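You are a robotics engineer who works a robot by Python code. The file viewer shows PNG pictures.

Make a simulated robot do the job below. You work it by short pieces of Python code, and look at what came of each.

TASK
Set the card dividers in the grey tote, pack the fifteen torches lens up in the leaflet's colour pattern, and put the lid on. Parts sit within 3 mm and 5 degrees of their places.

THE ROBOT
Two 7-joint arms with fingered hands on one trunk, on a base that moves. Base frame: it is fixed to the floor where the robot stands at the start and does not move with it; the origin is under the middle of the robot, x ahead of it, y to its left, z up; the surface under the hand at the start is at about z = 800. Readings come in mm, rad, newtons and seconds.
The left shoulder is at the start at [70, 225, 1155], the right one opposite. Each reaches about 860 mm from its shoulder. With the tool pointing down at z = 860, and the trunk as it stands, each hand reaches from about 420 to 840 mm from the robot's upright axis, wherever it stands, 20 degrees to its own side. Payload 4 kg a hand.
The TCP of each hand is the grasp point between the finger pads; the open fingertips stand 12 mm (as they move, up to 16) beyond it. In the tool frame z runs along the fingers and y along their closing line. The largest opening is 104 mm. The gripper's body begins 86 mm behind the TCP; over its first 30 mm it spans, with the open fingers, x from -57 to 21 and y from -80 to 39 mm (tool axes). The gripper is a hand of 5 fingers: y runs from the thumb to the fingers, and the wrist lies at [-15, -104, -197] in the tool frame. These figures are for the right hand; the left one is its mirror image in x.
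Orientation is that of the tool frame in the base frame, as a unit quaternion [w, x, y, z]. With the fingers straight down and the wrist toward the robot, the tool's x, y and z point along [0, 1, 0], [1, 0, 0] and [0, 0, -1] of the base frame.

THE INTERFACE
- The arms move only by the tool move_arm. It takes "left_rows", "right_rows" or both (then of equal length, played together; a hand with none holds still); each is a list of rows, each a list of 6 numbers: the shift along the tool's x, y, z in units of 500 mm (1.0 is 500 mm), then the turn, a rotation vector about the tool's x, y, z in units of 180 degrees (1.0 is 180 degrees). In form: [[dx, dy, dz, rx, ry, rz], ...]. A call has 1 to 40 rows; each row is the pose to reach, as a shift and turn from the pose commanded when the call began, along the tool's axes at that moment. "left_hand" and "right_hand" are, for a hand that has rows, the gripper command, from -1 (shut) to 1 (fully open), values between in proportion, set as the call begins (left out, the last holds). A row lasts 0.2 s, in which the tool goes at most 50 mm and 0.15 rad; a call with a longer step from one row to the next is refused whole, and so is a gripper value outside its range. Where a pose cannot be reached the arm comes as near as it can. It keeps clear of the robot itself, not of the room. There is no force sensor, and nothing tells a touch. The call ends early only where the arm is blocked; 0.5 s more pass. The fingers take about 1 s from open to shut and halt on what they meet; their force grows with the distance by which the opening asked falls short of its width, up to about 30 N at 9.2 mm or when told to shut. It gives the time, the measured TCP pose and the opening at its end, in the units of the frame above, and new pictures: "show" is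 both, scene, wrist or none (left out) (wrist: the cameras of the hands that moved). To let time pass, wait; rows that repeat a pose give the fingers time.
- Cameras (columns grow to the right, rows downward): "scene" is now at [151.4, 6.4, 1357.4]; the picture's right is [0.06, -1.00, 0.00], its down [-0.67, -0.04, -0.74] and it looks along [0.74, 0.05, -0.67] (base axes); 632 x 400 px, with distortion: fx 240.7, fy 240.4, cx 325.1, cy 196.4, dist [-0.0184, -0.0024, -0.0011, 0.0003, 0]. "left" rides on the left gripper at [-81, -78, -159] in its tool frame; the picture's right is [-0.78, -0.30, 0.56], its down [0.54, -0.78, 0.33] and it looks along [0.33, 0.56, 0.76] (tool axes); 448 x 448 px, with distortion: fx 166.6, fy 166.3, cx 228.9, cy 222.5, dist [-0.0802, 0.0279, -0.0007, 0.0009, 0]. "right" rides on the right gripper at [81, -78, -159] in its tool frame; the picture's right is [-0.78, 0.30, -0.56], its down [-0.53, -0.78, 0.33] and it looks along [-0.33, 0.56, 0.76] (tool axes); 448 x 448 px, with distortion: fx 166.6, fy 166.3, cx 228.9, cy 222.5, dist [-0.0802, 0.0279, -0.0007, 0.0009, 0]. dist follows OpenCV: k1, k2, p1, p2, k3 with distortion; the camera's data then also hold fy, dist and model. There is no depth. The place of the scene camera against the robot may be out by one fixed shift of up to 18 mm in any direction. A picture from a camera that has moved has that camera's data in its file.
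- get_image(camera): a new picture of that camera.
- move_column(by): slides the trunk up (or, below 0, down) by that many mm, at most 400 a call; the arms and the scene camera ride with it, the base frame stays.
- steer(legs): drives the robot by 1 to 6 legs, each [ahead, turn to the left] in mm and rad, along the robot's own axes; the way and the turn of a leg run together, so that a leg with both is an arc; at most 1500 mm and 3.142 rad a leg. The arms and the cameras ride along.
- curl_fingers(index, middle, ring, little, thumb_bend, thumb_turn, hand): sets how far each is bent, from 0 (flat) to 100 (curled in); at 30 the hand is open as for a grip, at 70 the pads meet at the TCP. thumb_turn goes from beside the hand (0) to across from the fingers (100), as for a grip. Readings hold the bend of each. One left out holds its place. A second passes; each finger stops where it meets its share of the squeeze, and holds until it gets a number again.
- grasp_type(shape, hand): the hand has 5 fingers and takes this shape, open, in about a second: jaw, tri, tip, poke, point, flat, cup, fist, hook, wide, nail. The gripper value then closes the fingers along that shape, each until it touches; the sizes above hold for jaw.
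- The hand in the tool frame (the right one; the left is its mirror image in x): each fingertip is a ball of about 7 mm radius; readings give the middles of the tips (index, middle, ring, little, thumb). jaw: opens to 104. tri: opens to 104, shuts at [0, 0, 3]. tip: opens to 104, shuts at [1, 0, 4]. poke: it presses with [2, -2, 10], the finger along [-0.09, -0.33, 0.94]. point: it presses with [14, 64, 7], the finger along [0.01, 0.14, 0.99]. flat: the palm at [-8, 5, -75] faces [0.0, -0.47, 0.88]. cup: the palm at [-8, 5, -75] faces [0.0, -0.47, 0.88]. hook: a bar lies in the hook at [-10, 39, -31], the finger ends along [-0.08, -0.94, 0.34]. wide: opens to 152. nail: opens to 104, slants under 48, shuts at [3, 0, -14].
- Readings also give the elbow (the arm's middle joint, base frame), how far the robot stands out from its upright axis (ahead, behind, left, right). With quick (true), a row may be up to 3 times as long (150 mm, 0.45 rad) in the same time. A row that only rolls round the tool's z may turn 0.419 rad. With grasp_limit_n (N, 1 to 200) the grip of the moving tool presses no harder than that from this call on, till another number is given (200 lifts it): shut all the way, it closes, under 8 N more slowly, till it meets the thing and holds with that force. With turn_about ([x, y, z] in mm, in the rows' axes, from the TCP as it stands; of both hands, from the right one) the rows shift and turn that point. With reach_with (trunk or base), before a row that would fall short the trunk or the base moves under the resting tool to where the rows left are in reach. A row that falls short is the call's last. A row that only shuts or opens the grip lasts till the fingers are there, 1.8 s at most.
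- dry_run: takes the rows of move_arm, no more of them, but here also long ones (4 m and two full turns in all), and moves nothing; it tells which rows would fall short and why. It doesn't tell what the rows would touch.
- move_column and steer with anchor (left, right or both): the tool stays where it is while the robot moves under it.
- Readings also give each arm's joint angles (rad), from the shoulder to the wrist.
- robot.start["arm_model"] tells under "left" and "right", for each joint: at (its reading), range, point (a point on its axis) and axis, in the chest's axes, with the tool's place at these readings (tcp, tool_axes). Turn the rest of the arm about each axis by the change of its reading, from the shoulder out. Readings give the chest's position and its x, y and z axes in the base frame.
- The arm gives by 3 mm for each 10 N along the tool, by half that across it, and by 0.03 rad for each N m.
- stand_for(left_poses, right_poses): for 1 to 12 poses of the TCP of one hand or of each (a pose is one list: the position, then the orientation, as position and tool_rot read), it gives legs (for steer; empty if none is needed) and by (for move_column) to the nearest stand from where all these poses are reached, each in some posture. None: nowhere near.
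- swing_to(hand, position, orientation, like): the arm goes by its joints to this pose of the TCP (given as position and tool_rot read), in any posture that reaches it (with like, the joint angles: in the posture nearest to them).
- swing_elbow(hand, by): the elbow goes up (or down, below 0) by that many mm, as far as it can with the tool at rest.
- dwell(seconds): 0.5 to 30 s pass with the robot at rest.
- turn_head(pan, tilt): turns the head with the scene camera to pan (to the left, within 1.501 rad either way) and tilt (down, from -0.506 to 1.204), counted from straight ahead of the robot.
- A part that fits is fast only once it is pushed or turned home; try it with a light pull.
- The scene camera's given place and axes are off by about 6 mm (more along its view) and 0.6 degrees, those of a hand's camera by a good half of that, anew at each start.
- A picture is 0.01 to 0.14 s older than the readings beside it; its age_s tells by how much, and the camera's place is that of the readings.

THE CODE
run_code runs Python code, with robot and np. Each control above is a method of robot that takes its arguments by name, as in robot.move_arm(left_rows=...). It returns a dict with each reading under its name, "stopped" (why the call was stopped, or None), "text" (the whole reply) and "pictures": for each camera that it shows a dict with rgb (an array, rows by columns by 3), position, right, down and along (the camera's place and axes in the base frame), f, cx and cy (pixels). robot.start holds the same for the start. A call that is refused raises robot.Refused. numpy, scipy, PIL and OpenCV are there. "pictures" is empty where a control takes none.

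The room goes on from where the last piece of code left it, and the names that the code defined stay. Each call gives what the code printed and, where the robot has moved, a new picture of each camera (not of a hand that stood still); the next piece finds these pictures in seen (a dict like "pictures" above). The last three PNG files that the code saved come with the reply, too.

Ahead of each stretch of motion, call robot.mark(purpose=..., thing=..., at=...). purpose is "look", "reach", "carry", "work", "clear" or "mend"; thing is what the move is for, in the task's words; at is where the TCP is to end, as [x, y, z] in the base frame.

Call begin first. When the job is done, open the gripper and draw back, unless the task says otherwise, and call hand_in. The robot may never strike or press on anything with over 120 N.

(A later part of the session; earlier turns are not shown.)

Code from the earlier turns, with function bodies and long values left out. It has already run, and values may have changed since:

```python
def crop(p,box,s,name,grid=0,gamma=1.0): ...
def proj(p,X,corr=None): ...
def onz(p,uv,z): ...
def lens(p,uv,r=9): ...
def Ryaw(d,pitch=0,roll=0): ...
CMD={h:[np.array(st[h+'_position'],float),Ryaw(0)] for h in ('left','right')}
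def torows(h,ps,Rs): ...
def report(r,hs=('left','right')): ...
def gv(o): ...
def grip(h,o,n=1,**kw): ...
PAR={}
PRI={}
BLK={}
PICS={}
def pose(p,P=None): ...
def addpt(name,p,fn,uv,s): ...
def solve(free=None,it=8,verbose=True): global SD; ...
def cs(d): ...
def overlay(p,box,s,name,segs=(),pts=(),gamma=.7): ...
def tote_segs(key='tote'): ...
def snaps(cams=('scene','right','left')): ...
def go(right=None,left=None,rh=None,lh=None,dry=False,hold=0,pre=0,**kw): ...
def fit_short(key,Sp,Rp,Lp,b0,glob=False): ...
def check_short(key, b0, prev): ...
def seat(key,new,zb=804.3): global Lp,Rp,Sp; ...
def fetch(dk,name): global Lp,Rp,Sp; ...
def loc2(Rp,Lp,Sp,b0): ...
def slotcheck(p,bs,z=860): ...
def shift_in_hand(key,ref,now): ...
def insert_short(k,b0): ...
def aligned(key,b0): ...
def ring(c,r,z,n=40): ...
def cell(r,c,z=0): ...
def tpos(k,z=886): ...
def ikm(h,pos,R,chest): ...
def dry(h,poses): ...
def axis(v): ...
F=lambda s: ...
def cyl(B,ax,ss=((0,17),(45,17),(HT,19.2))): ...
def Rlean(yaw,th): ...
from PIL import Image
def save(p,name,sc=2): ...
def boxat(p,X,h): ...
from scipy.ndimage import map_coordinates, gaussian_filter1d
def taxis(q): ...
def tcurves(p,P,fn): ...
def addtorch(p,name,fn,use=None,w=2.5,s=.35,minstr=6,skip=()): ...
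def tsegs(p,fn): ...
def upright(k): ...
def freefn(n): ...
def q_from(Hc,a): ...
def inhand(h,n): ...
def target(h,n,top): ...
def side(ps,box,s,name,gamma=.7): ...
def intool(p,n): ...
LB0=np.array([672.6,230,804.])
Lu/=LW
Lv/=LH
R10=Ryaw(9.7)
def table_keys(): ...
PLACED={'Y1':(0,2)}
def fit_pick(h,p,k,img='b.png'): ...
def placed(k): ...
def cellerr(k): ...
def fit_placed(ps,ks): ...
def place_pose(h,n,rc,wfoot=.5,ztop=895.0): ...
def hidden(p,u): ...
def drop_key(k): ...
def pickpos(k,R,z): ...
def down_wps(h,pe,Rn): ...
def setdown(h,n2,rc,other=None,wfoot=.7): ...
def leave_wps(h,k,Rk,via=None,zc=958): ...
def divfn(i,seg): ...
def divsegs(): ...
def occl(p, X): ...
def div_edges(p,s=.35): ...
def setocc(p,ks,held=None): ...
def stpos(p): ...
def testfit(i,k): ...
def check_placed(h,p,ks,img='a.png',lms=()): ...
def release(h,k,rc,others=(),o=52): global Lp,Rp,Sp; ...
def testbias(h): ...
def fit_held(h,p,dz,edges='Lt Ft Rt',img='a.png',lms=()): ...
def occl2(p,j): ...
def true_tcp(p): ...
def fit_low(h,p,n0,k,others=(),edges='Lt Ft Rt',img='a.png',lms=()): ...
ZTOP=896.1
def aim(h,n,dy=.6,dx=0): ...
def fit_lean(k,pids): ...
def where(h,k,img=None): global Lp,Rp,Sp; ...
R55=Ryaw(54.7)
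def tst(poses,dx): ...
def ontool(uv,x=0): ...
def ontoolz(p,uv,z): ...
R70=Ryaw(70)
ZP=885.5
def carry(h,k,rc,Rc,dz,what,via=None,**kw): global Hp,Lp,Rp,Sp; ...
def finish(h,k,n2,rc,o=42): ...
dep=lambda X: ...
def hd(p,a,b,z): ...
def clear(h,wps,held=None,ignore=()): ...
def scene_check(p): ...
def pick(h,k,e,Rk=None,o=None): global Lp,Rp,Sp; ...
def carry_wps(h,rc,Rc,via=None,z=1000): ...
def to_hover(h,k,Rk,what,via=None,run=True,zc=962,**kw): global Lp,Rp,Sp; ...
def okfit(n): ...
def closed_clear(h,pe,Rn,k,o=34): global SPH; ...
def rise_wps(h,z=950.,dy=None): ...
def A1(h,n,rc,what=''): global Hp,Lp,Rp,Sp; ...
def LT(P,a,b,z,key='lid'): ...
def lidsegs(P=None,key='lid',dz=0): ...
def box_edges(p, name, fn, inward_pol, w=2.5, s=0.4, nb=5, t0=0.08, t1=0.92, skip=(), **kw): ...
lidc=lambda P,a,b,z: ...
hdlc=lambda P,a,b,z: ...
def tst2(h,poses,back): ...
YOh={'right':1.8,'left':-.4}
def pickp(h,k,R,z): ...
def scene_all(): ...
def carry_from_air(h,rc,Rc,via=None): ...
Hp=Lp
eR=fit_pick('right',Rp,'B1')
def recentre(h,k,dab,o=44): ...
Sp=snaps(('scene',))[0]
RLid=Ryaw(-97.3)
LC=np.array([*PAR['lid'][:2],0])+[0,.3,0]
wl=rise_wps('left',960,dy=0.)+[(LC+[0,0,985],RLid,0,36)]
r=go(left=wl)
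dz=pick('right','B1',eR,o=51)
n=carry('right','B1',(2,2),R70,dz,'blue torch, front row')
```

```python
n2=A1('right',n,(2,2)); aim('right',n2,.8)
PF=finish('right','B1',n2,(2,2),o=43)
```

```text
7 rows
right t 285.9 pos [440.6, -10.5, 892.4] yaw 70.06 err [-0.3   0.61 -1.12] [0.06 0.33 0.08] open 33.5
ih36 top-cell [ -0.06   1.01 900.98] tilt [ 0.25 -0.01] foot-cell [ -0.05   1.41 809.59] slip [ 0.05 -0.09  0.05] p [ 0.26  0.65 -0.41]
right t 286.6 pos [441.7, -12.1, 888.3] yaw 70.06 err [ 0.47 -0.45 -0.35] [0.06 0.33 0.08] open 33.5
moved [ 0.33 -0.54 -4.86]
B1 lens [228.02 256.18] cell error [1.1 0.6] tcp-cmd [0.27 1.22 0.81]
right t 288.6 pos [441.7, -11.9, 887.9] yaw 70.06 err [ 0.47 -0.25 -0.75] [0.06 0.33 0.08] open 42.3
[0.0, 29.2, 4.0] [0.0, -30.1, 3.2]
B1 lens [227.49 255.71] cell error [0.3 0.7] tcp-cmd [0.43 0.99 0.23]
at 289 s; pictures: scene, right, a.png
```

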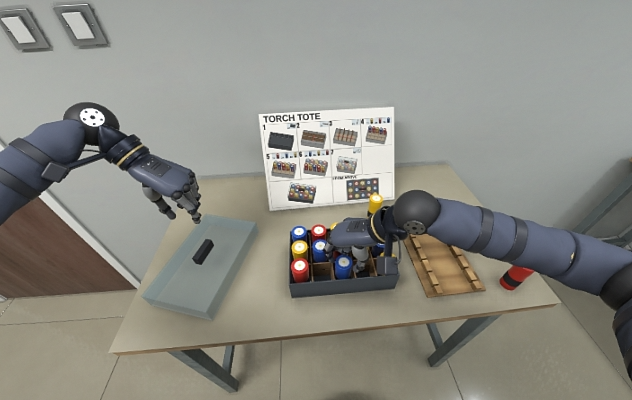

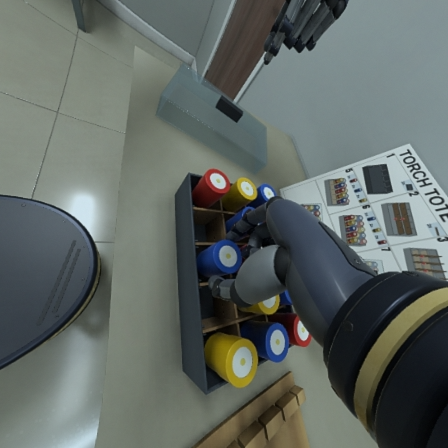

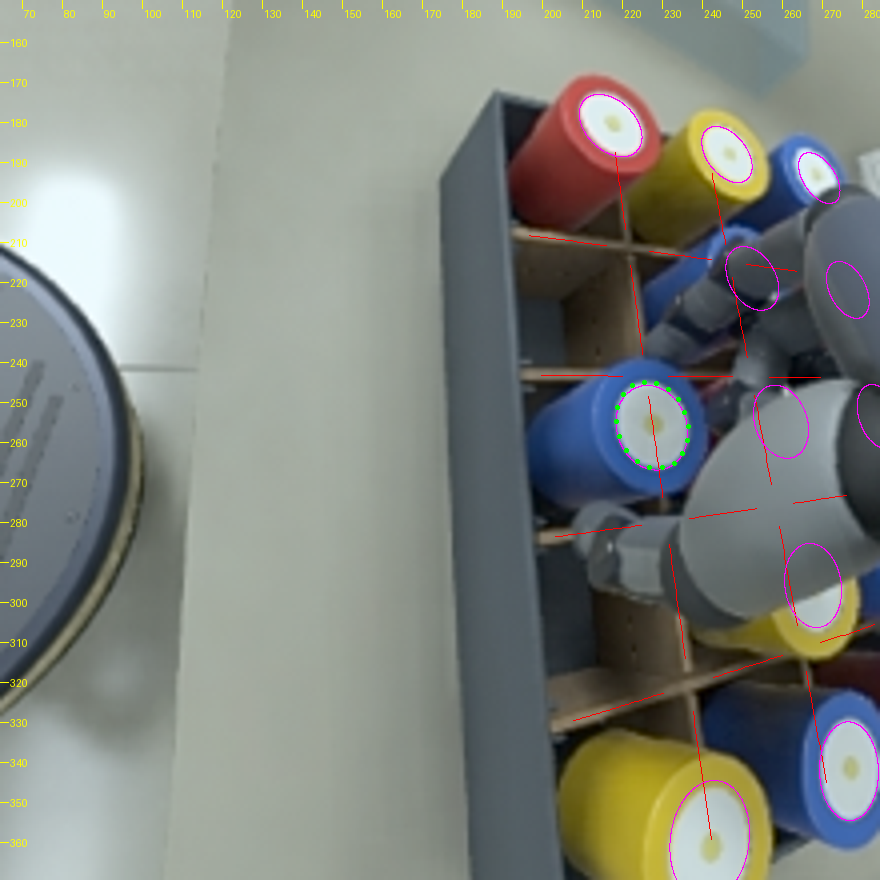

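```python
YO=1.5; YOh['right']=1.5
e=to_hover('right','Y2',Ryaw(48),'yellow torch')
dz=pick('right','Y2',e,o=51)
n=carry('right','Y2',(2,1),R55,dz,'yellow torch, front row'); assert okfit(n)
pe,Rn=target('right',n,cell(2,1,ZTOP)); closed_clear('right',pe,Rn,'Y2',42)
```

```text
rise shift -0.8
right clear {'B2': (4.5, 's2', 0), 'R1': (17.0, 's0', 0)}
12 rows every row is in reach
every row is in reach
12 rows
right t 291.5 pos [663.4, -99.1, 924.0] yaw 48.06 err [ 0.6   0.84 -1.  ] [ 0.21 -0.08  0.06] open 41.8
Y2 at [ 661.78 -101.04] true tcp-cmd [-0.91  1.25 -1.32] rot [ 0.28 -0.05  0.03] torch-tcp [-0.12 -2.35] seen ['Y2:']
{'Y1': [-1.4, 0.6], 'R5': [-3.0, -0.0], 'B4': [-1.2, -0.5], 'B5': [-3.1, 0.1], 'R2': [-1.1, -0.9], 'R1': [-2.4, -0.6], 'B3': [-1.2, 0.2], 'B2': [-1.8, -0.4], 'Y4': [-1.8, -1.4], 'Y5': [-0.3, -0.8], 'Y3': [-2.3, -1.8], 'R4': [-1.2, -0.6], 'B1': [-1.7, 0.0]}
right clear {}
4 rows
right t 292.7 pos [663.0, -100.8, 885.2] yaw 48.06 err [-0.32 -0.13 -1.09] [ 0.17 -0.19  0.06] open 49.1
Y2 at [ 661.77 -101.04] true tcp-cmd [-0.63  1.06 -0.92] rot [0.35 0.   0.11] torch-tcp [-0.92 -1.43] seen ['Y2:']
torch in tool [-0.24 -1.65 -6.24]
right t 294.4 pos [663.0, -101.0, 885.0] yaw 47.91 err [-0.32 -0.33 -1.29] [ 0.32 -0.12 -0.09] open 32.4
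held [227.7  256.72] [ 0.06 -1.18 -6.24] [-0.4, 21.6, 3.5] [-0.6, -25.9, 2.6]
right clear {'B2': (13.8, 'torch', 12), 'R1': (14.3, 'torch', 11), 'B1': (14.3, 'torch', 12), 'Y1': (15.9, 'torch', 10), 'B4': (16.2, 'torch', 9), 'R4': (17.3, 'torch', 13), 'Y4': (17.4, 'torch', 9), 'R2': (21.6, 'torch', 8), 'R5': (29.9, 'torch', 10)}
14 rows every row is in reach
14 rows
right t 297.6 pos [432.7, 37.5, 993.9] yaw 54.47 err [-0.3  -0.19 -1.1 ] [-0.18  0.18 -0.23] open 32.3
[369.6, -358.6, 1125.2]
ih37 lens [227.84 256.66] top-cmd [ 0.43 -1.64  6.03] tilt [-0.1   0.64] foot-cmd [ -0.59  -1.8  -85.37] tcp-cmd [ 0.49 -0.76 -0.31] rms 0.36862354280942794
right clear {'Y5': (2.4, 's2', 6), 'R4': (3.9, 's2', 6), 'B1': (7.4, 's7', 6), 'B2': (10.6, 's0', 5)}
at 298 s; pictures: scene, right, b.png, a.png
```

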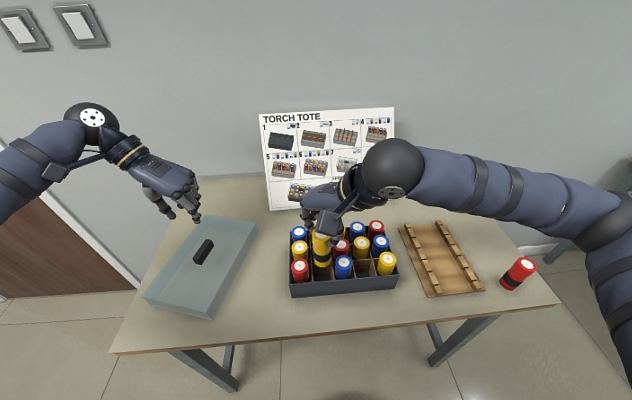

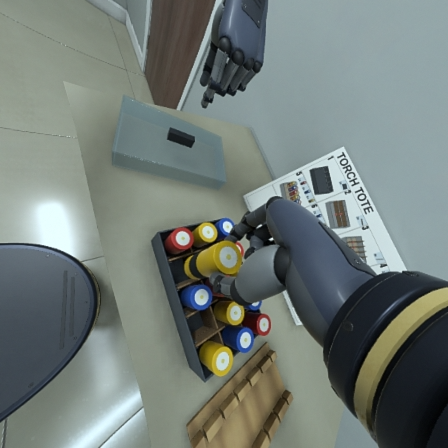

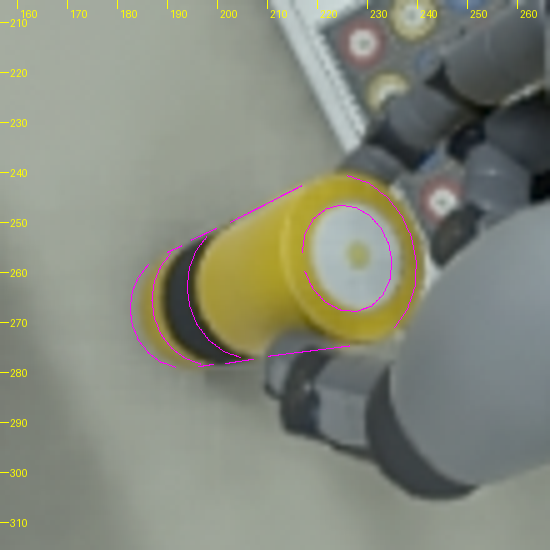

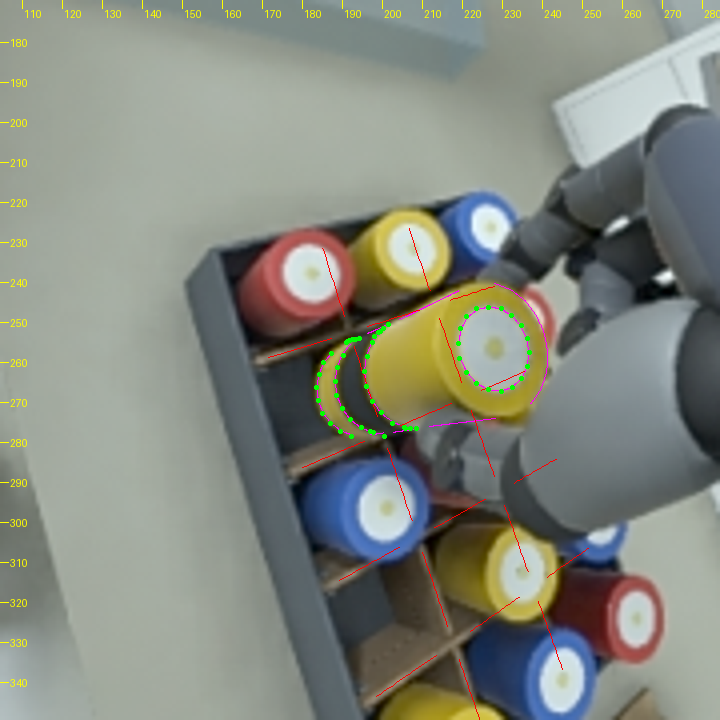

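```python
n2=A1('right',n,(2,1)); aim('right',n2,.2)
PF=finish('right','Y2',n2,(2,1),o=41.5)
```

```text
7 rows
right t 299.4 pos [431.8, 36.7, 894.1] yaw 54.62 err [-0.3  -0.78 -0.88] [-0.03  0.28 -0.08] open 31.8
ih38 top-cell [  0.34   0.52 900.7 ] tilt [-0.02  0.33] foot-cell [ -0.18   0.49 809.3 ] slip [-0.62  0.25 -0.19] p [ 1.3  -0.39 -0.2 ]
right t 300.2 pos [432.8, 36.8, 890.0] yaw 54.62 err [ 0.56 -0.35 -0.38] [-0.03  0.28 -0.08] open 31.8
moved [ 0.14 -0.33 -4.59]
Y2 lens [227.66 256.38] cell error [1.2 0. ] tcp-cmd [ 0.84 -0.14  0.7 ]
right t 302.2 pos [432.9, 36.8, 889.9] yaw 54.62 err [ 0.66 -0.35 -0.48] [-0.03  0.28 -0.08] open 41.8
[-0.1, 28.5, 3.2] [-0.6, -28.8, 3.6]
Y2 lens [226.89 258.27] cell error [-0.8 -1.5] tcp-cmd [ 0.74 -0.02  0.61]
at 302 s; pictures: scene, right, a.png
```

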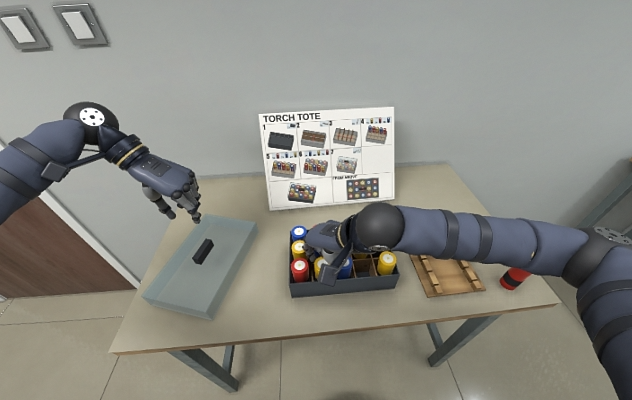

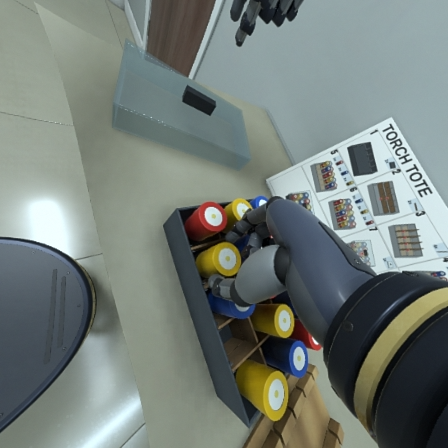

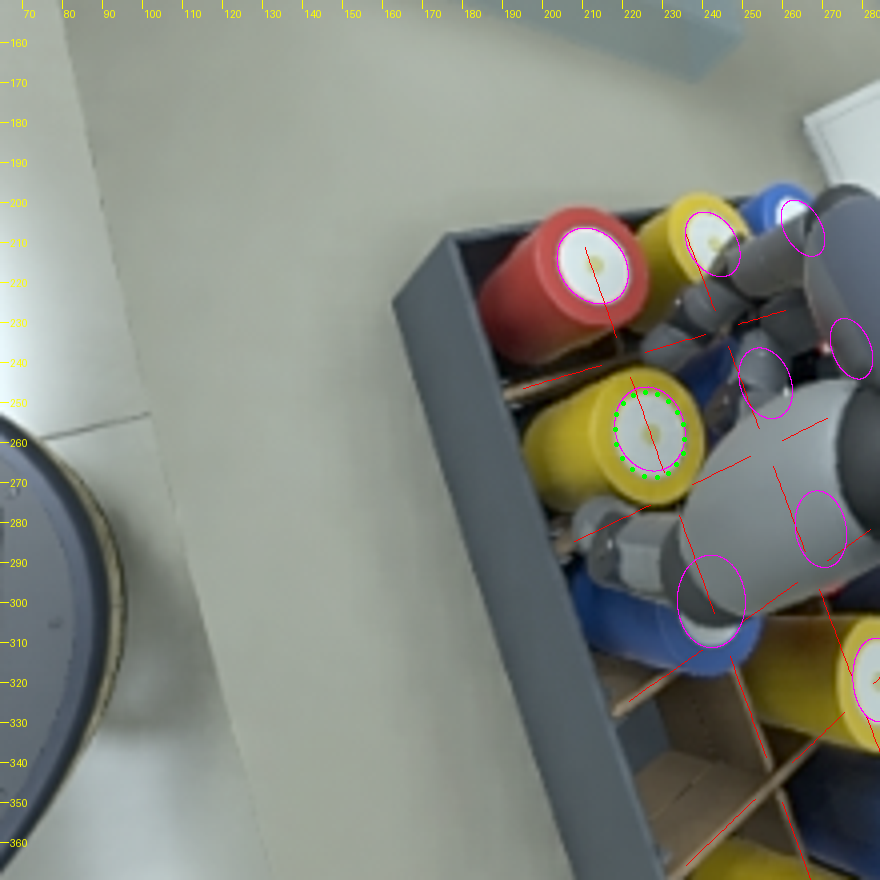

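```python
e=to_hover('right','R3',Ryaw(52),'red torch')
dz=pick('right','R3',e,o=51)
drop_key('PY2'); PY2=PAR.pop('PY2')
n=carry('right','R3',(2,3),R55,dz,'red torch, front row'); assert okfit(n)
PAR['PY2']=PY2
for it in range(2): addtorch(Hp,'PY2',placed('Y2'),w=2.5,use=('lens',),s=.4,minstr=12); solve(free=['PY2'],verbose=False)
print(cellerr('Y2'))
pe,Rn=target('right',n,cell(2,3,ZTOP)); closed_clear('right',pe,Rn,'R3',42)
```

```text
rise shift -2.0
right clear {'Y5': (-0.1, 's2', 0), 'R4': (5.5, 's2', 0), 'B1': (6.9, 's7', 0), 'B2': (9.5, 's0', 0)}
18 rows every row is in reach
every row is in reach
18 rows
right t 306.3 pos [467.2, -422.6, 925.4] yaw 52.19 err [ 1.36 -1.15  0.4 ] [0.04 0.11 0.19] open 42.3
R3 at [ 465.1  -422.78] true tcp-cmd [ 0.67  0.05 -1.26] rot [0.1  0.24 0.24] torch-tcp [-1.41 -1.39] seen ['R3:']
{'Y1': [-1.3, 0.2], 'R5': [-3.4, -0.5], 'B4': [-1.3, -0.9], 'B5': [-3.0, -0.2], 'R2': [-1.2, -1.1], 'R1': [-2.3, -1.1], 'B3': [-1.2, -0.2], 'B2': [-1.8, -0.9], 'Y4': [-1.9, -1.7], 'Y5': [-0.3, -1.2], 'Y3': [-2.4, -2.2], 'R4': [-1.0, -0.9], 'B1': [-1.4, -0.3], 'Y2': [-2.3, -2.4]}
right clear {}
4 rows
right t 307.4 pos [466.1, -421.5, 886.0] yaw 52.19 err [ 0.48  0.13 -0.26] [0.04 0.11 0.19] open 50.0
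R3 at [ 465.1  -422.79] true tcp-cmd [-0.24  1.66 -0.22] rot [0.1  0.13 0.32] torch-tcp [-0.28 -2.81] seen ['R3:']
torch in tool [-1.48 -2.4  -5.56]
right t 308.3 pos [468.1, -423.3, 887.3] yaw 52.19 err [1.78 0.01 1.04] [-0.07  0.15  0.19] open 35.4
held [227.44 255.7 ] [ 0.42  0.04 -5.56] [-0.3, 24.9, 4.1] [0.3, -25.3, 2.6]
right clear {'Y3': (13.7, 'torch', 14), 'Y4': (17.3, 'torch', 15), 'B1': (17.3, 'torch', 15), 'B3': (22.0, 'torch', 13)}
16 rows every row is in reach
16 rows
right t 312.0 pos [451.3, -59.8, 993.8] yaw 54.83 err [ 1.81 -0.88 -1.2 ] [ 0.11 -0.03  0.13] open 34.9
[316.7, -450.8, 1124.4]
Traceback (most recent call last):
  File "code142", line 4, in <module>
    n=carry('right','R3',(2,3),R55,dz,'red torch, front row'); assert okfit(n)
  File "code104", line 24, in carry
    n=fit_held(h,Hp,dz); PAR[n][3:]-=CMD[h][1][:2,:2]@(R10[:2,:2].T@testbias(h)); return n
  File "code93", line 7, in fit_held
    u=proj(p,placed(j)(PAR)[0])
             ~~~~~~~~~^^^^^
  File "code76", line 27, in <lambda>
    def placed(k): return lambda P:(np.array([*P['P'+k],P['zP'][0]]),np.array([0,0,1.]))
                                               ~^^^^^^^
KeyError: 'PY2'
at 312 s; pictures: scene, right, b.png
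```

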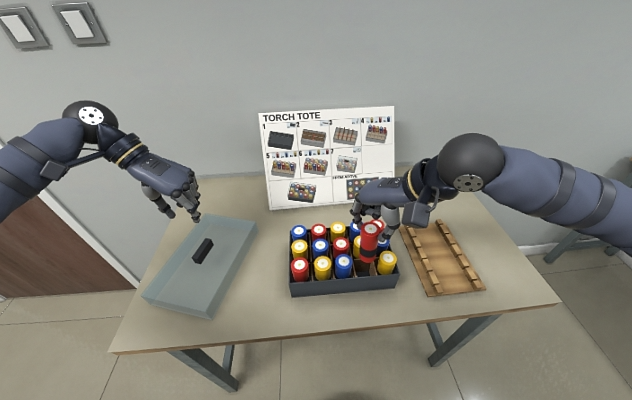

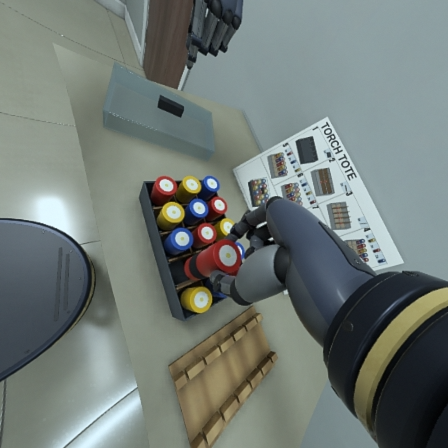

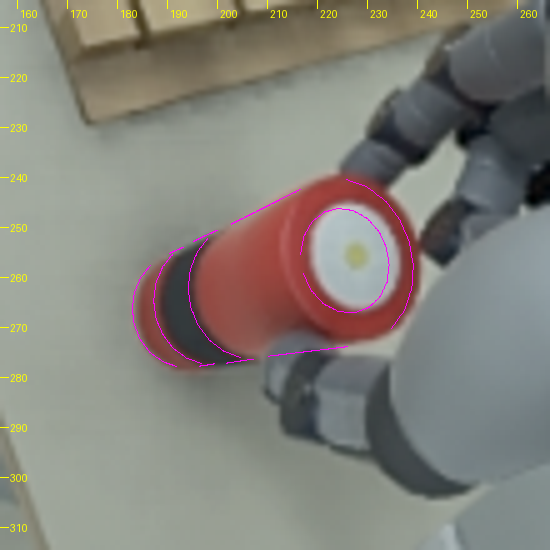

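```python
PAR['PY2']=PY2
n=fit_held('right',Hp,dz); PAR[n][3:]-=CMD['right'][1][:2,:2]@(R10[:2,:2].T@testbias('right')); assert okfit(n)
for it in range(2): addtorch(Hp,'PY2',placed('Y2'),w=2.5,use=('lens',),s=.4,minstr=12); solve(free=['PY2','p_'+Hp['id']],verbose=False)
print(cellerr('Y2'))
pe,Rn=target('right',n,cell(2,3,ZTOP)); closed_clear('right',pe,Rn,'R3',42)
n2=A1('right',n,(2,3)); aim('right',n2,1.0)
PF=finish('right','R3',n2,(2,3),o=42)
```

```text
ih40 lens [227.39 255.07] top-cmd [2.23 1.06 3.84] tilt [-2.23  0.73] foot-cmd [  1.07  -2.5  -87.48] tcp-cmd [ 2.17  0.02 -2.12] rms 0.4416200781446641
[-0.7 -1.1]
right clear {'B1': (4.3, 's2', 6), 'R1': (6.3, 's2', 6), 'Y3': (7.6, 's7', 6), 'Y4': (11.3, 's0', 5)}
7 rows
right t 313.8 pos [448.9, -61.4, 895.4] yaw 54.57 err [ 1.25 -0.17 -1.18] [ 0.1  -0.1  -0.12] open 34.9
ih41 top-cell [  0.87   0.3  901.98] tilt [ 0.08 -0.13] foot-cell [  1.07   0.43 810.58] slip [-0.12 -0.1   0.06] p [-0.39  0.01 -0.04]
right t 314.5 pos [448.5, -62.1, 891.5] yaw 54.57 err [ 1.28 -1.29  0.76] [ 0.1  -0.1  -0.12] open 34.9
moved [-0.43  0.42 -5.84]
R3 lens [227.43 255.65] cell error [ 0.3 -0.2] tcp-cmd [1.07 0.23 1.2 ]
right t 316.5 pos [448.5, -61.9, 891.2] yaw 54.57 err [ 1.28 -1.09  0.46] [ 0.1  -0.1  -0.12] open 39.6
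[0.4, 28.0, 3.6] [-0.1, -30.4, 3.0]
R3 lens [227.56 253.96] cell error [1.4 1.5] tcp-cmd [1.15 0.27 1.19]
at 316 s; pictures: scene, right, a.png
```

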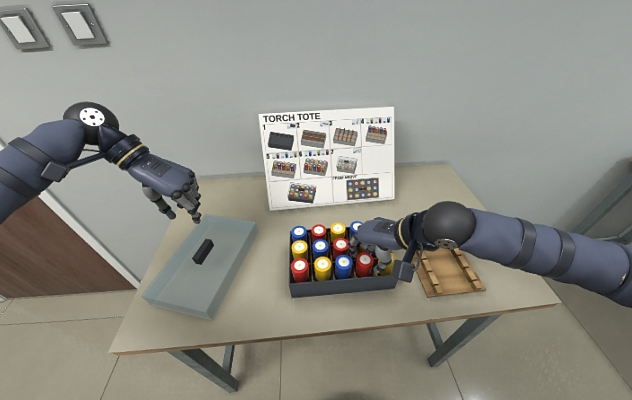

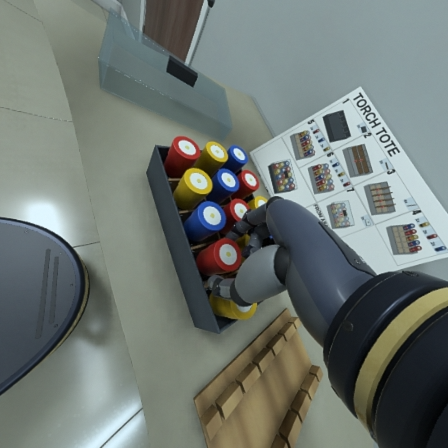

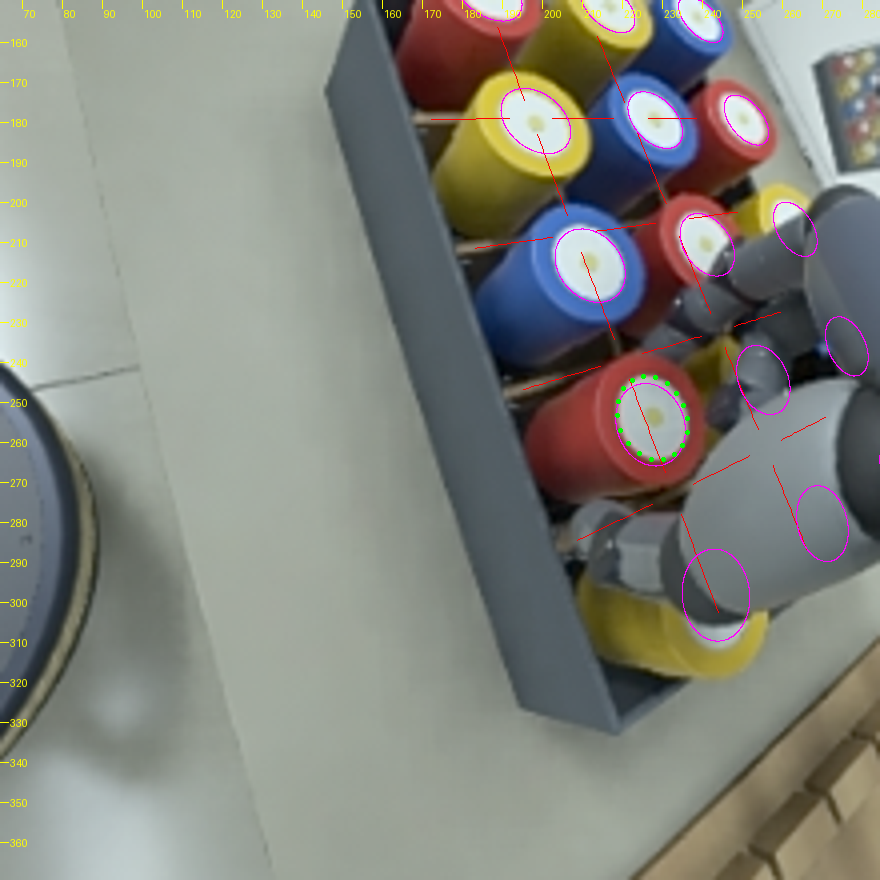

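```python
Sp,Rp,Lp=snaps(); scene_all()
def joint(pids,ks,free_extra=()):
    for i in pids:
        p=PICS[i]; PRI['p_'+i][1][:3]=1.3
    for it in range(2):
        for i in pids:
            p=PICS[i]
            for j in ks:
                if (i,'P'+j+':') in BLK: addtorch(p,'P'+j,placed(j),w=1.8,use=('lens',),s=.4,minstr=12)
        solve(free=['P'+k for k in ks]+['p_'+i for i in pids]+list(free_extra),verbose=False)
pids=sorted({k[0] for k in BLK if k[1][0]=='P' and k[1].endswith(':') and k[0][0] in 'RL'}); print(len(pids))
import time; t0=time.time()
solve(free=['P'+k for k in PLACED]+['zP','dv']+['p_'+i for i in pids],it=2,verbose=False); print(time.time()-t0)
for r_ in range(3): print([(k,cellerr(k).tolist()) for k in sorted([k for k in PLACED if PLACED[k][0]==r_],key=lambda k:PLACED[k][1])])
print(PAR['zP'],PAR['dv'])
```

```text
{'Y1': [0.6, -1.7], 'R5': [-1.2, -1.7], 'B4': [2.8, -0.2], 'B5': [-1.0, -0.9], 'R2': None, 'R1': [-1.0, -2.5], 'B3': None, 'B2': [-0.2, -1.9], 'Y4': None, 'Y5': [1.2, -1.6], 'Y3': None, 'R4': [-0.2, -1.3], 'B1': [-1.0, -1.7], 'Y2': [-1.4, -3.3], 'R3': [0.3, -1.2]}
64
13.549163103103638
[('B5', [-1.3, 0.8]), ('R5', [-1.7, 0.5]), ('Y1', [0.1, 1.1]), ('B4', [0.4, -0.2]), ('R2', [0.7, -0.6])]
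[('Y5', [1.1, -0.0]), ('B2', [-0.3, 0.1]), ('R1', [-0.7, -0.0]), ('Y4', [-0.1, -0.9]), ('B3', [0.5, 0.3])]
[('R4', [0.8, 0.5]), ('Y2', [-0.6, -1.3]), ('B1', [0.4, 0.6]), ('R3', [1.8, 1.3]), ('Y3', [-0.5, -1.5])]
[895.95] [ 24.38 -24.52  73.    24.12 -24.78 -73.6  860.48]
at 316 s; pictures: none, as the robot has not moved
```

```python
robot.mark(purpose='reach',thing='lid',at=[float(x) for x in LC+[0,0,860.6]])
r=robot.grasp_type(shape='tri',hand='left'); report(r,['left'])
wr=rise_wps('right',950)+[(np.array([560,-300,935.]),R70,0,36)]
wl=[(LC+[-1.5,-1.3,905],RLid,0,16)]
clear('right',wr,ignore=['R3']); r=go(right=wr,left=wl,dry=True); assert r['text'].startswith('every')
r=go(right=wr,left=wl,lh=gv(40)); print(r['left_fingertips'])
Sp,Rp,Lp=snaps()
for it in range(3):
    pts=box_edges(Lp,'lid',lidc,1,w=3 if it==0 else 1.6,ch=(-1,0,1),minstr=2.5,s=.5)+box_edges(Lp,'hdl',hdlc,-1,w=3 if it==0 else 1.6,minstr=10,s=.3)
    for b in [b for b in BLK if b[0]==Lp['id'] and b[1][:3] in('lid','hdl') and np.abs(BLK[b][0](PAR)).max()>3.5]: BLK.pop(b)
    PRI['p_'+Lp['id']][1][:3]=1.5; solve(free=['p_'+Lp['id']],verbose=it==2)
print(true_tcp(Lp)[0]-CMD['left'][0],PAR['p_'+Lp['id']])
overlay(Lp,(160,140,448,400),4,'a.png',lidsegs(),pts);
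```

```text
left t 317.4 pos [467.7, 339.7, 984.5] yaw -97.11 err [ 2.18  1.75 -0.5 ] [ 0.33 -0.25  0.19] open 95.5
rise shift 2.0
right clear {'R1': (1.3, 's2', 0), 'B1': (5.4, 's2', 0), 'Y3': (7.3, 's7', 0), 'Y4': (10.0, 's0', 0)}
12 rows every row is in reach
12 rows
right t 320.6 pos [560.6, -300.5, 933.1] yaw 70.19 err [ 0.6 -0.5 -1.9] [0.42 0.39 0.19] open 39.0
left t 320.6 pos [466.4, 337.8, 904.8] yaw -97.11 err [ 2.38  1.15 -0.2 ] [ 0.33 -0.25  0.19] open 40.4
[[-8.7, 26.8, 3.8], [9.5, 27.0, 3.9], [25.2, -6.8, -55.4], [36.4, -9.3, -62.6], [0.0, -27.8, 3.5]]
cost 25 n 28
[ 3.07  0.84 -1.61] [ 1.37 -1.47  0.63  0.   -0.   -0.  ]
at 321 s; pictures: scene, right, left, a.png
```

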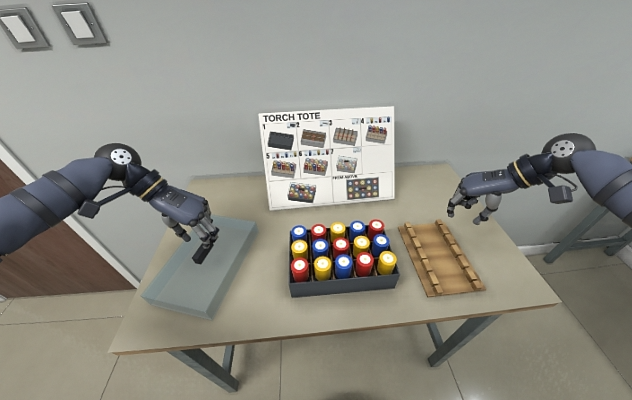

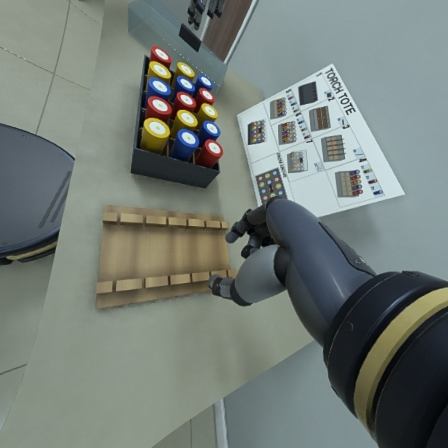

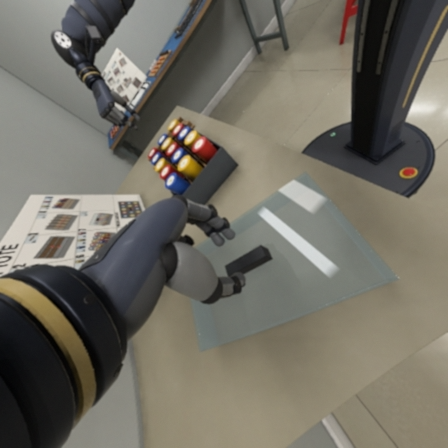

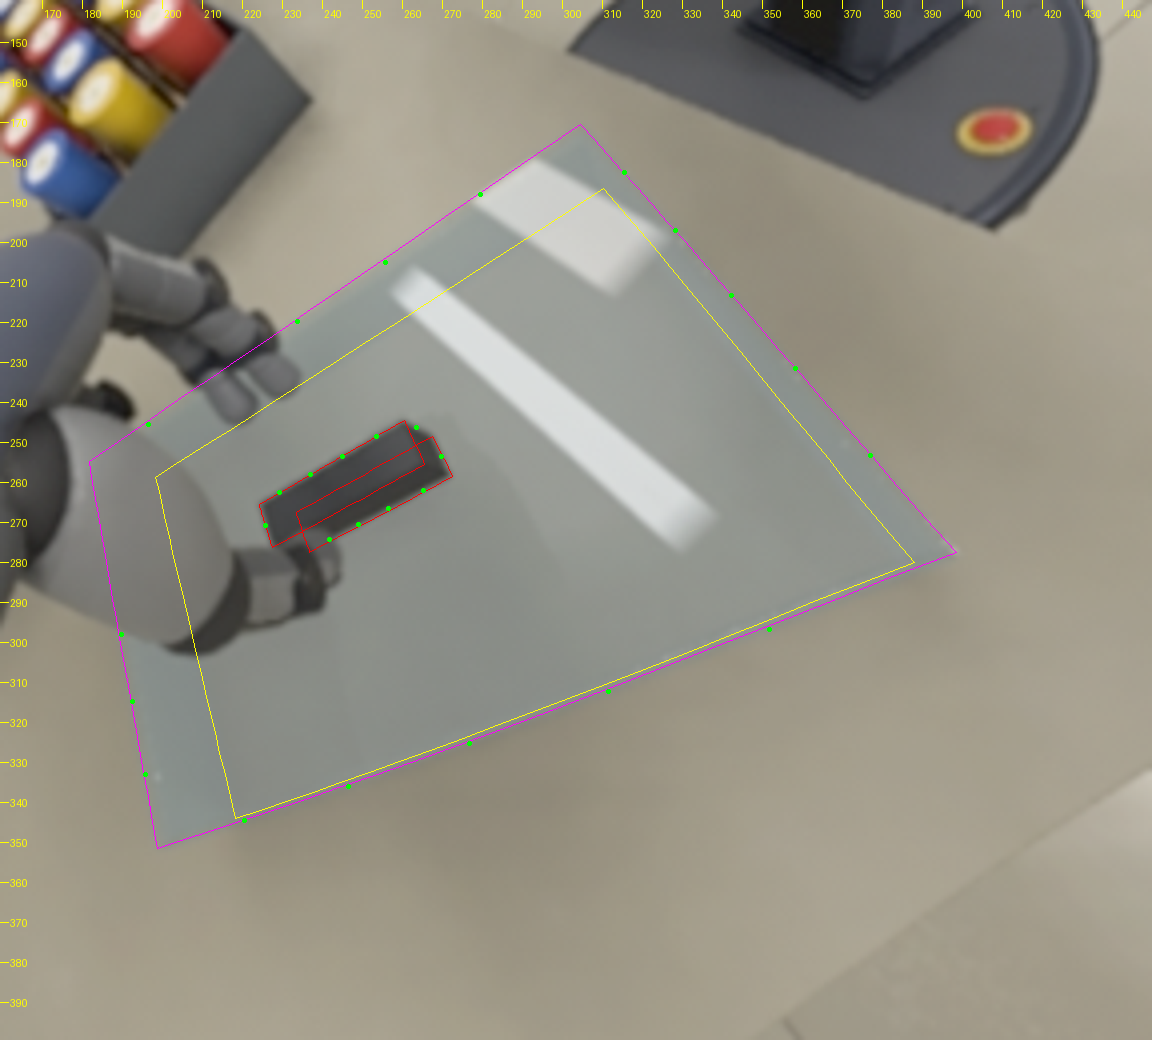

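```python
def reg_on_torches(p,skip=()):
    PRI['p_'+p['id']][1][:]=[2,2,2,.003,.003,.003]; setocc(p,list(PLACED))
    for b in [b for b in BLK if b[0]==p['id']]: BLK.pop(b)
    PAR['p_'+p['id']][:]=0; U={}
    for k in PLACED:
        g_=proj(p,placed(k)(PAR)[0]); q=lens(p,g_,8 if p['cam']=='scene' else 13)
        if q is not None and np.linalg.norm(q-g_)<3:
            U[k]=q
            if k not in skip: addpt('P'+k,p,lambda P,k=k:placed(k)(P)[0],q,.15)
    solve(free=['p_'+p['id']],verbose=False)
    print(p['id'],{k:np.round((cs(PAR['tote'][2]).T@(onz(p,q,PAR['zP'][0])-cell(*PLACED[k])))[:2],1).tolist() for k,q in U.items()})
reg_on_torches(Sp,['R3']); reg_on_torches(Rp,['R3'])
crop(Sp,(260,100,420,305),5,'a.png'); overlay(Rp,(110,30,240,200),6,'b.png',tote_segs()+sum([ring(cell(*PLACED[j]),11.7,896.) for j in PLACED],[]));
crop(PICS['R41'],(95,315,205,448),7,'c.png')
```

```text
S146 {'Y1': [0.4, 1.2], 'R5': [-1.3, 0.7], 'B4': [0.6, -0.2], 'B5': [-1.3, 0.7], 'R2': [0.7, -0.7], 'R1': [-0.6, -0.1], 'B3': [0.4, 0.5], 'B2': [-0.2, 0.2], 'Y4': [-0.1, -0.9], 'Y5': [1.3, 0.0], 'Y3': [-0.7, -1.4], 'R4': [0.5, 0.3], 'B1': [0.1, 0.6], 'Y2': [-0.7, -1.5], 'R3': [1.6, 1.4]}
R146 {'Y1': [0.3, 1.0], 'R5': [-1.8, 0.5], 'B4': [0.4, -0.3], 'B5': [-1.3, 0.9], 'R2': [0.7, -0.5], 'R1': [-0.6, -0.1], 'B3': [0.5, 0.5], 'B2': [-0.2, -0.0], 'Y4': [0.0, -0.8], 'Y5': [1.2, -0.0], 'Y3': [-0.5, -1.6], 'R4': [0.6, 0.3], 'B1': [0.1, 0.8], 'Y2': [-0.5, -1.6], 'R3': [1.7, 1.6]}
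at 321 s; pictures: a.png, b.png, c.png
```

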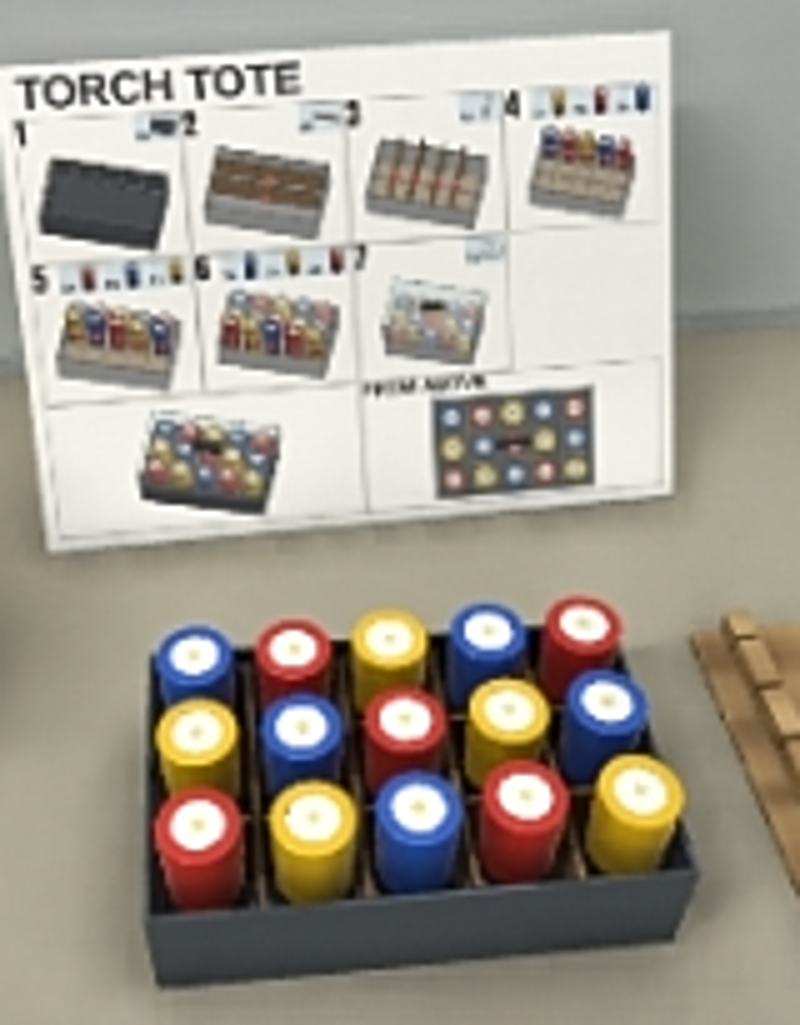

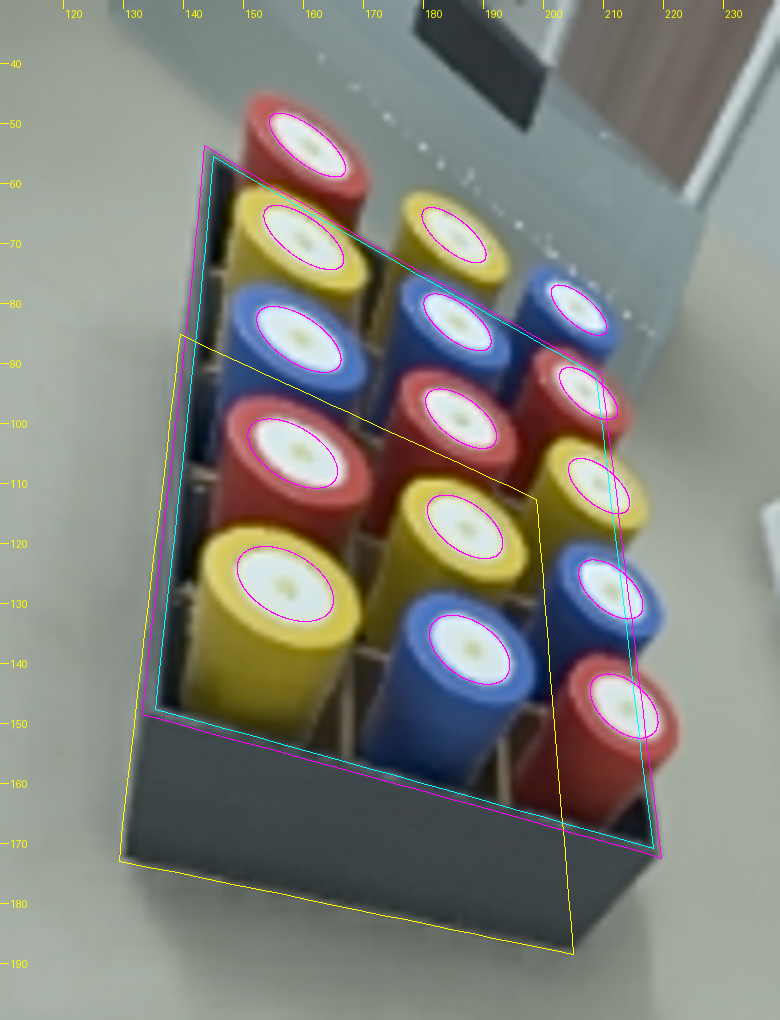

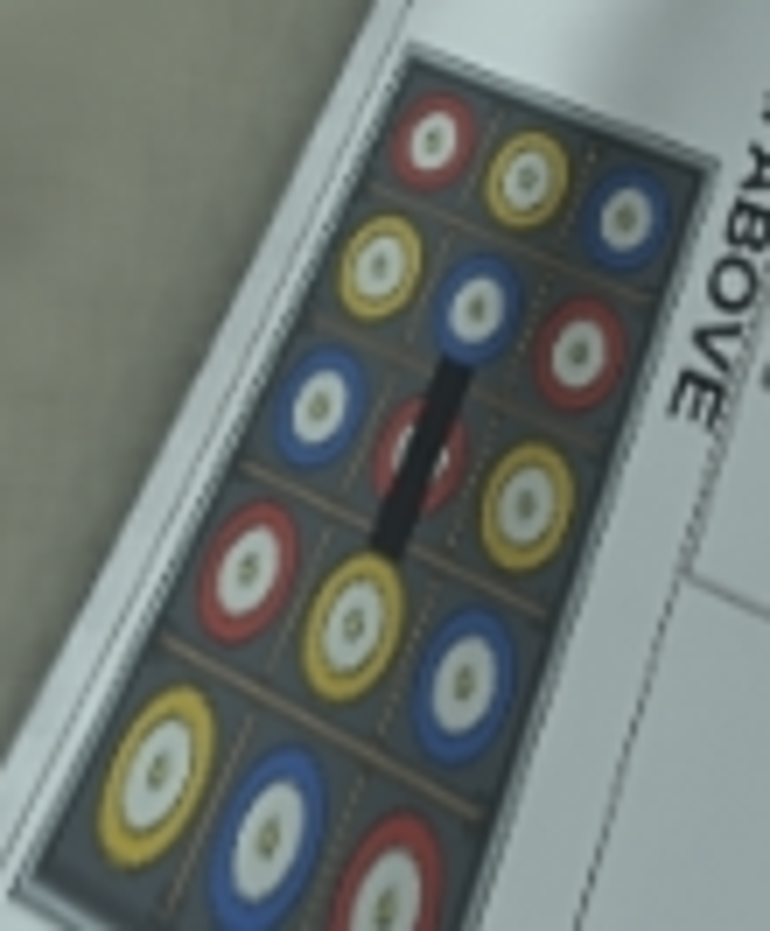

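```python
def rect(p,u0,u1,v0,v1,s=6):
    us=np.arange(u0,u1,1/s); vs=np.arange(v1,v0,-1/s)
    X=LB0+us[None,:,None]*Lu+vs[:,None,None]*Lv; U=proj(p,X)
    im=np.stack([map_coordinates(p['rgb'][...,c].astype(float),[U[...,1],U[...,0]],order=3) for c in range(3)],-1)
    return Image.fromarray(np.clip(im,0,255).astype(np.uint8))
def best(u,v):
    X=LB0+u*Lu+v*Lv; sc=[]
    for i,p in PICS.items():
        if p['cam']!='right': continue
        t,R=pose(p); 
        if (X-t)@R[:,2]<30: continue
        U=proj(p,np.array([X,X+Lu*10,X+Lv*10]))
        if 50<U[0,0]<185 and 45<U[0,1]<400 or (185<U[0,0]<400 and 45<U[0,1]<160): sc.append((abs(np.linalg.det(U[1:]-U[0])),i))
    return sorted(sc)[::-1][:4]
b7=best(262,125); bf=best(105,45); print(b7,bf)
rect(PICS[b7[0][1]],205,320,80,170,8).save('a.png'); rect(PICS[bf[0][1]],45,170,0,90,8).save('b.png')
```

```text
[(np.float64(119.29197939775425), 'R110'), (np.float64(115.68729441422215), 'R109'), (np.float64(76.14977031517229), 'R108'), (np.float64(58.216301323142105), 'R1')] [(np.float64(42.51290468258828), 'R68'), (np.float64(42.30411170279909), 'R67'), (np.float64(42.19017650213149), 'R66'), (np.float64(41.53513538570015), 'R64')]
at 321 s; pictures: a.png, b.png
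```

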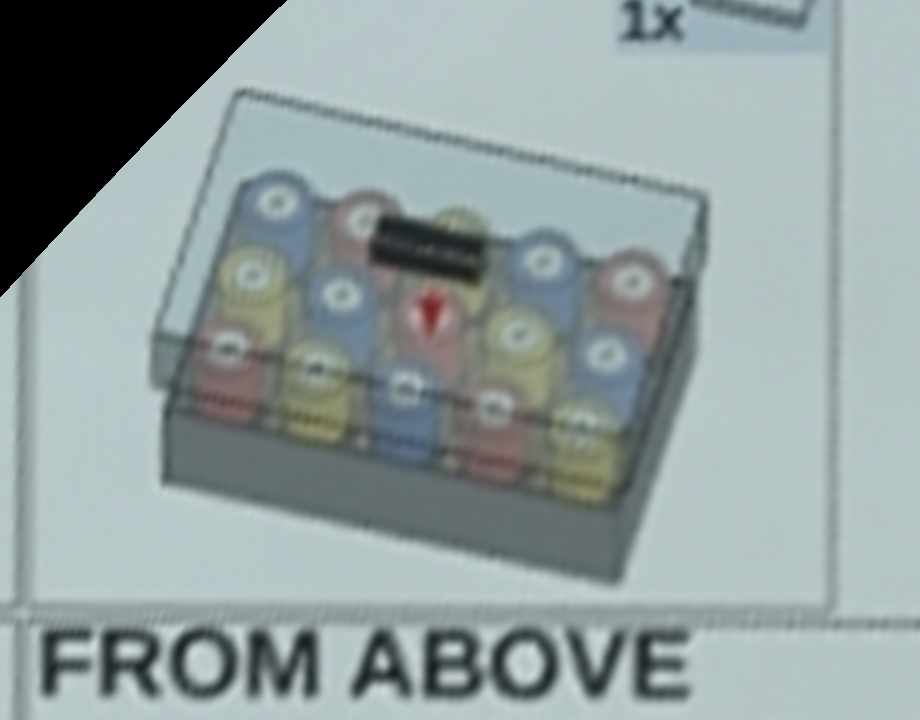

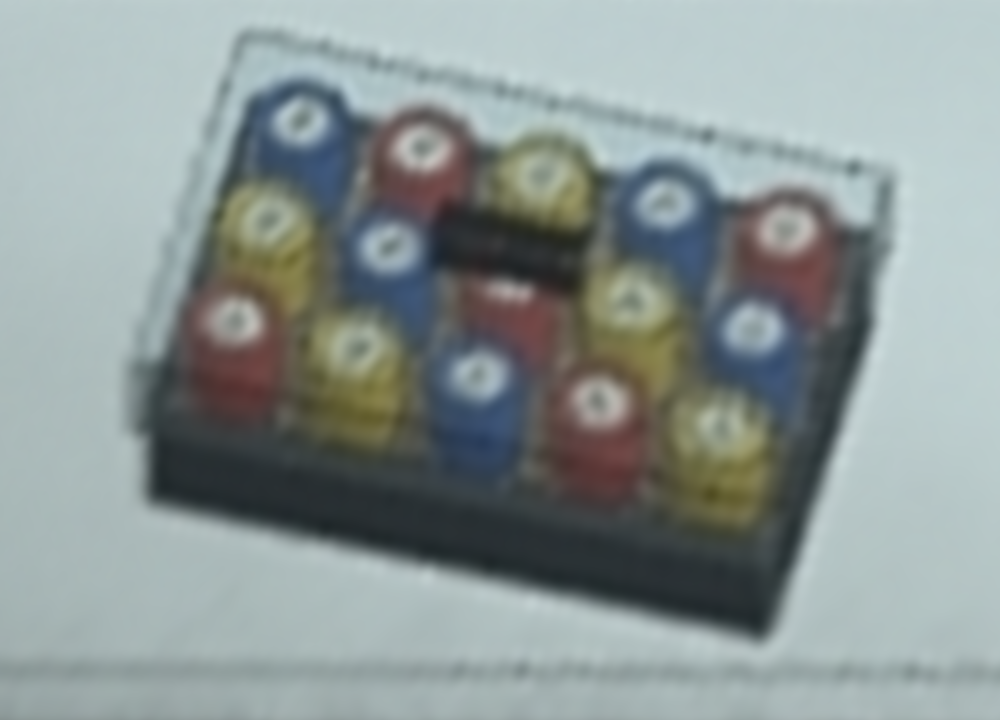

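```python
pg=CMD['left'][0]+[-1.3,.3,0]; pg[2]=861.3
r=go(left=[(pg,RLid,0,13)])
Lb=snaps(('left',))[0]
r=grip('left',0,grasp_limit_n=10)
Sp,Rp,Lp=snaps()
side([Lb,Lp],(190,205,290,305),7,'a.png',gamma=.6); overlay(Lp,(140,120,448,400),3,'b.png',lidsegs());overlay(Sp,(130,200,270,330),7,'c.png',lidsegs());
```

```text
4 rows
left t 321.9 pos [465.4, 337.3, 861.2] yaw -97.22 err [ 2.68  0.35 -0.1 ] [ 0.33 -0.25  0.08] open 40.4
left t 323.8 pos [465.4, 337.1, 861.0] yaw -97.11 err [ 2.68  0.15 -0.3 ] [ 0.34 -0.14  0.19] open 9.7
[66.0, 67.0, 99.0, 100.0, 64.0, 100.0] [[-8.1, 11.2, 4.5], [9.5, 11.2, 3.5], [24.1, -6.8, -60.4], [36.1, -7.3, -66.6], [-0.1, -14.9, 3.1]]
at 324 s; pictures: scene, left, a.png, b.png, c.png
```

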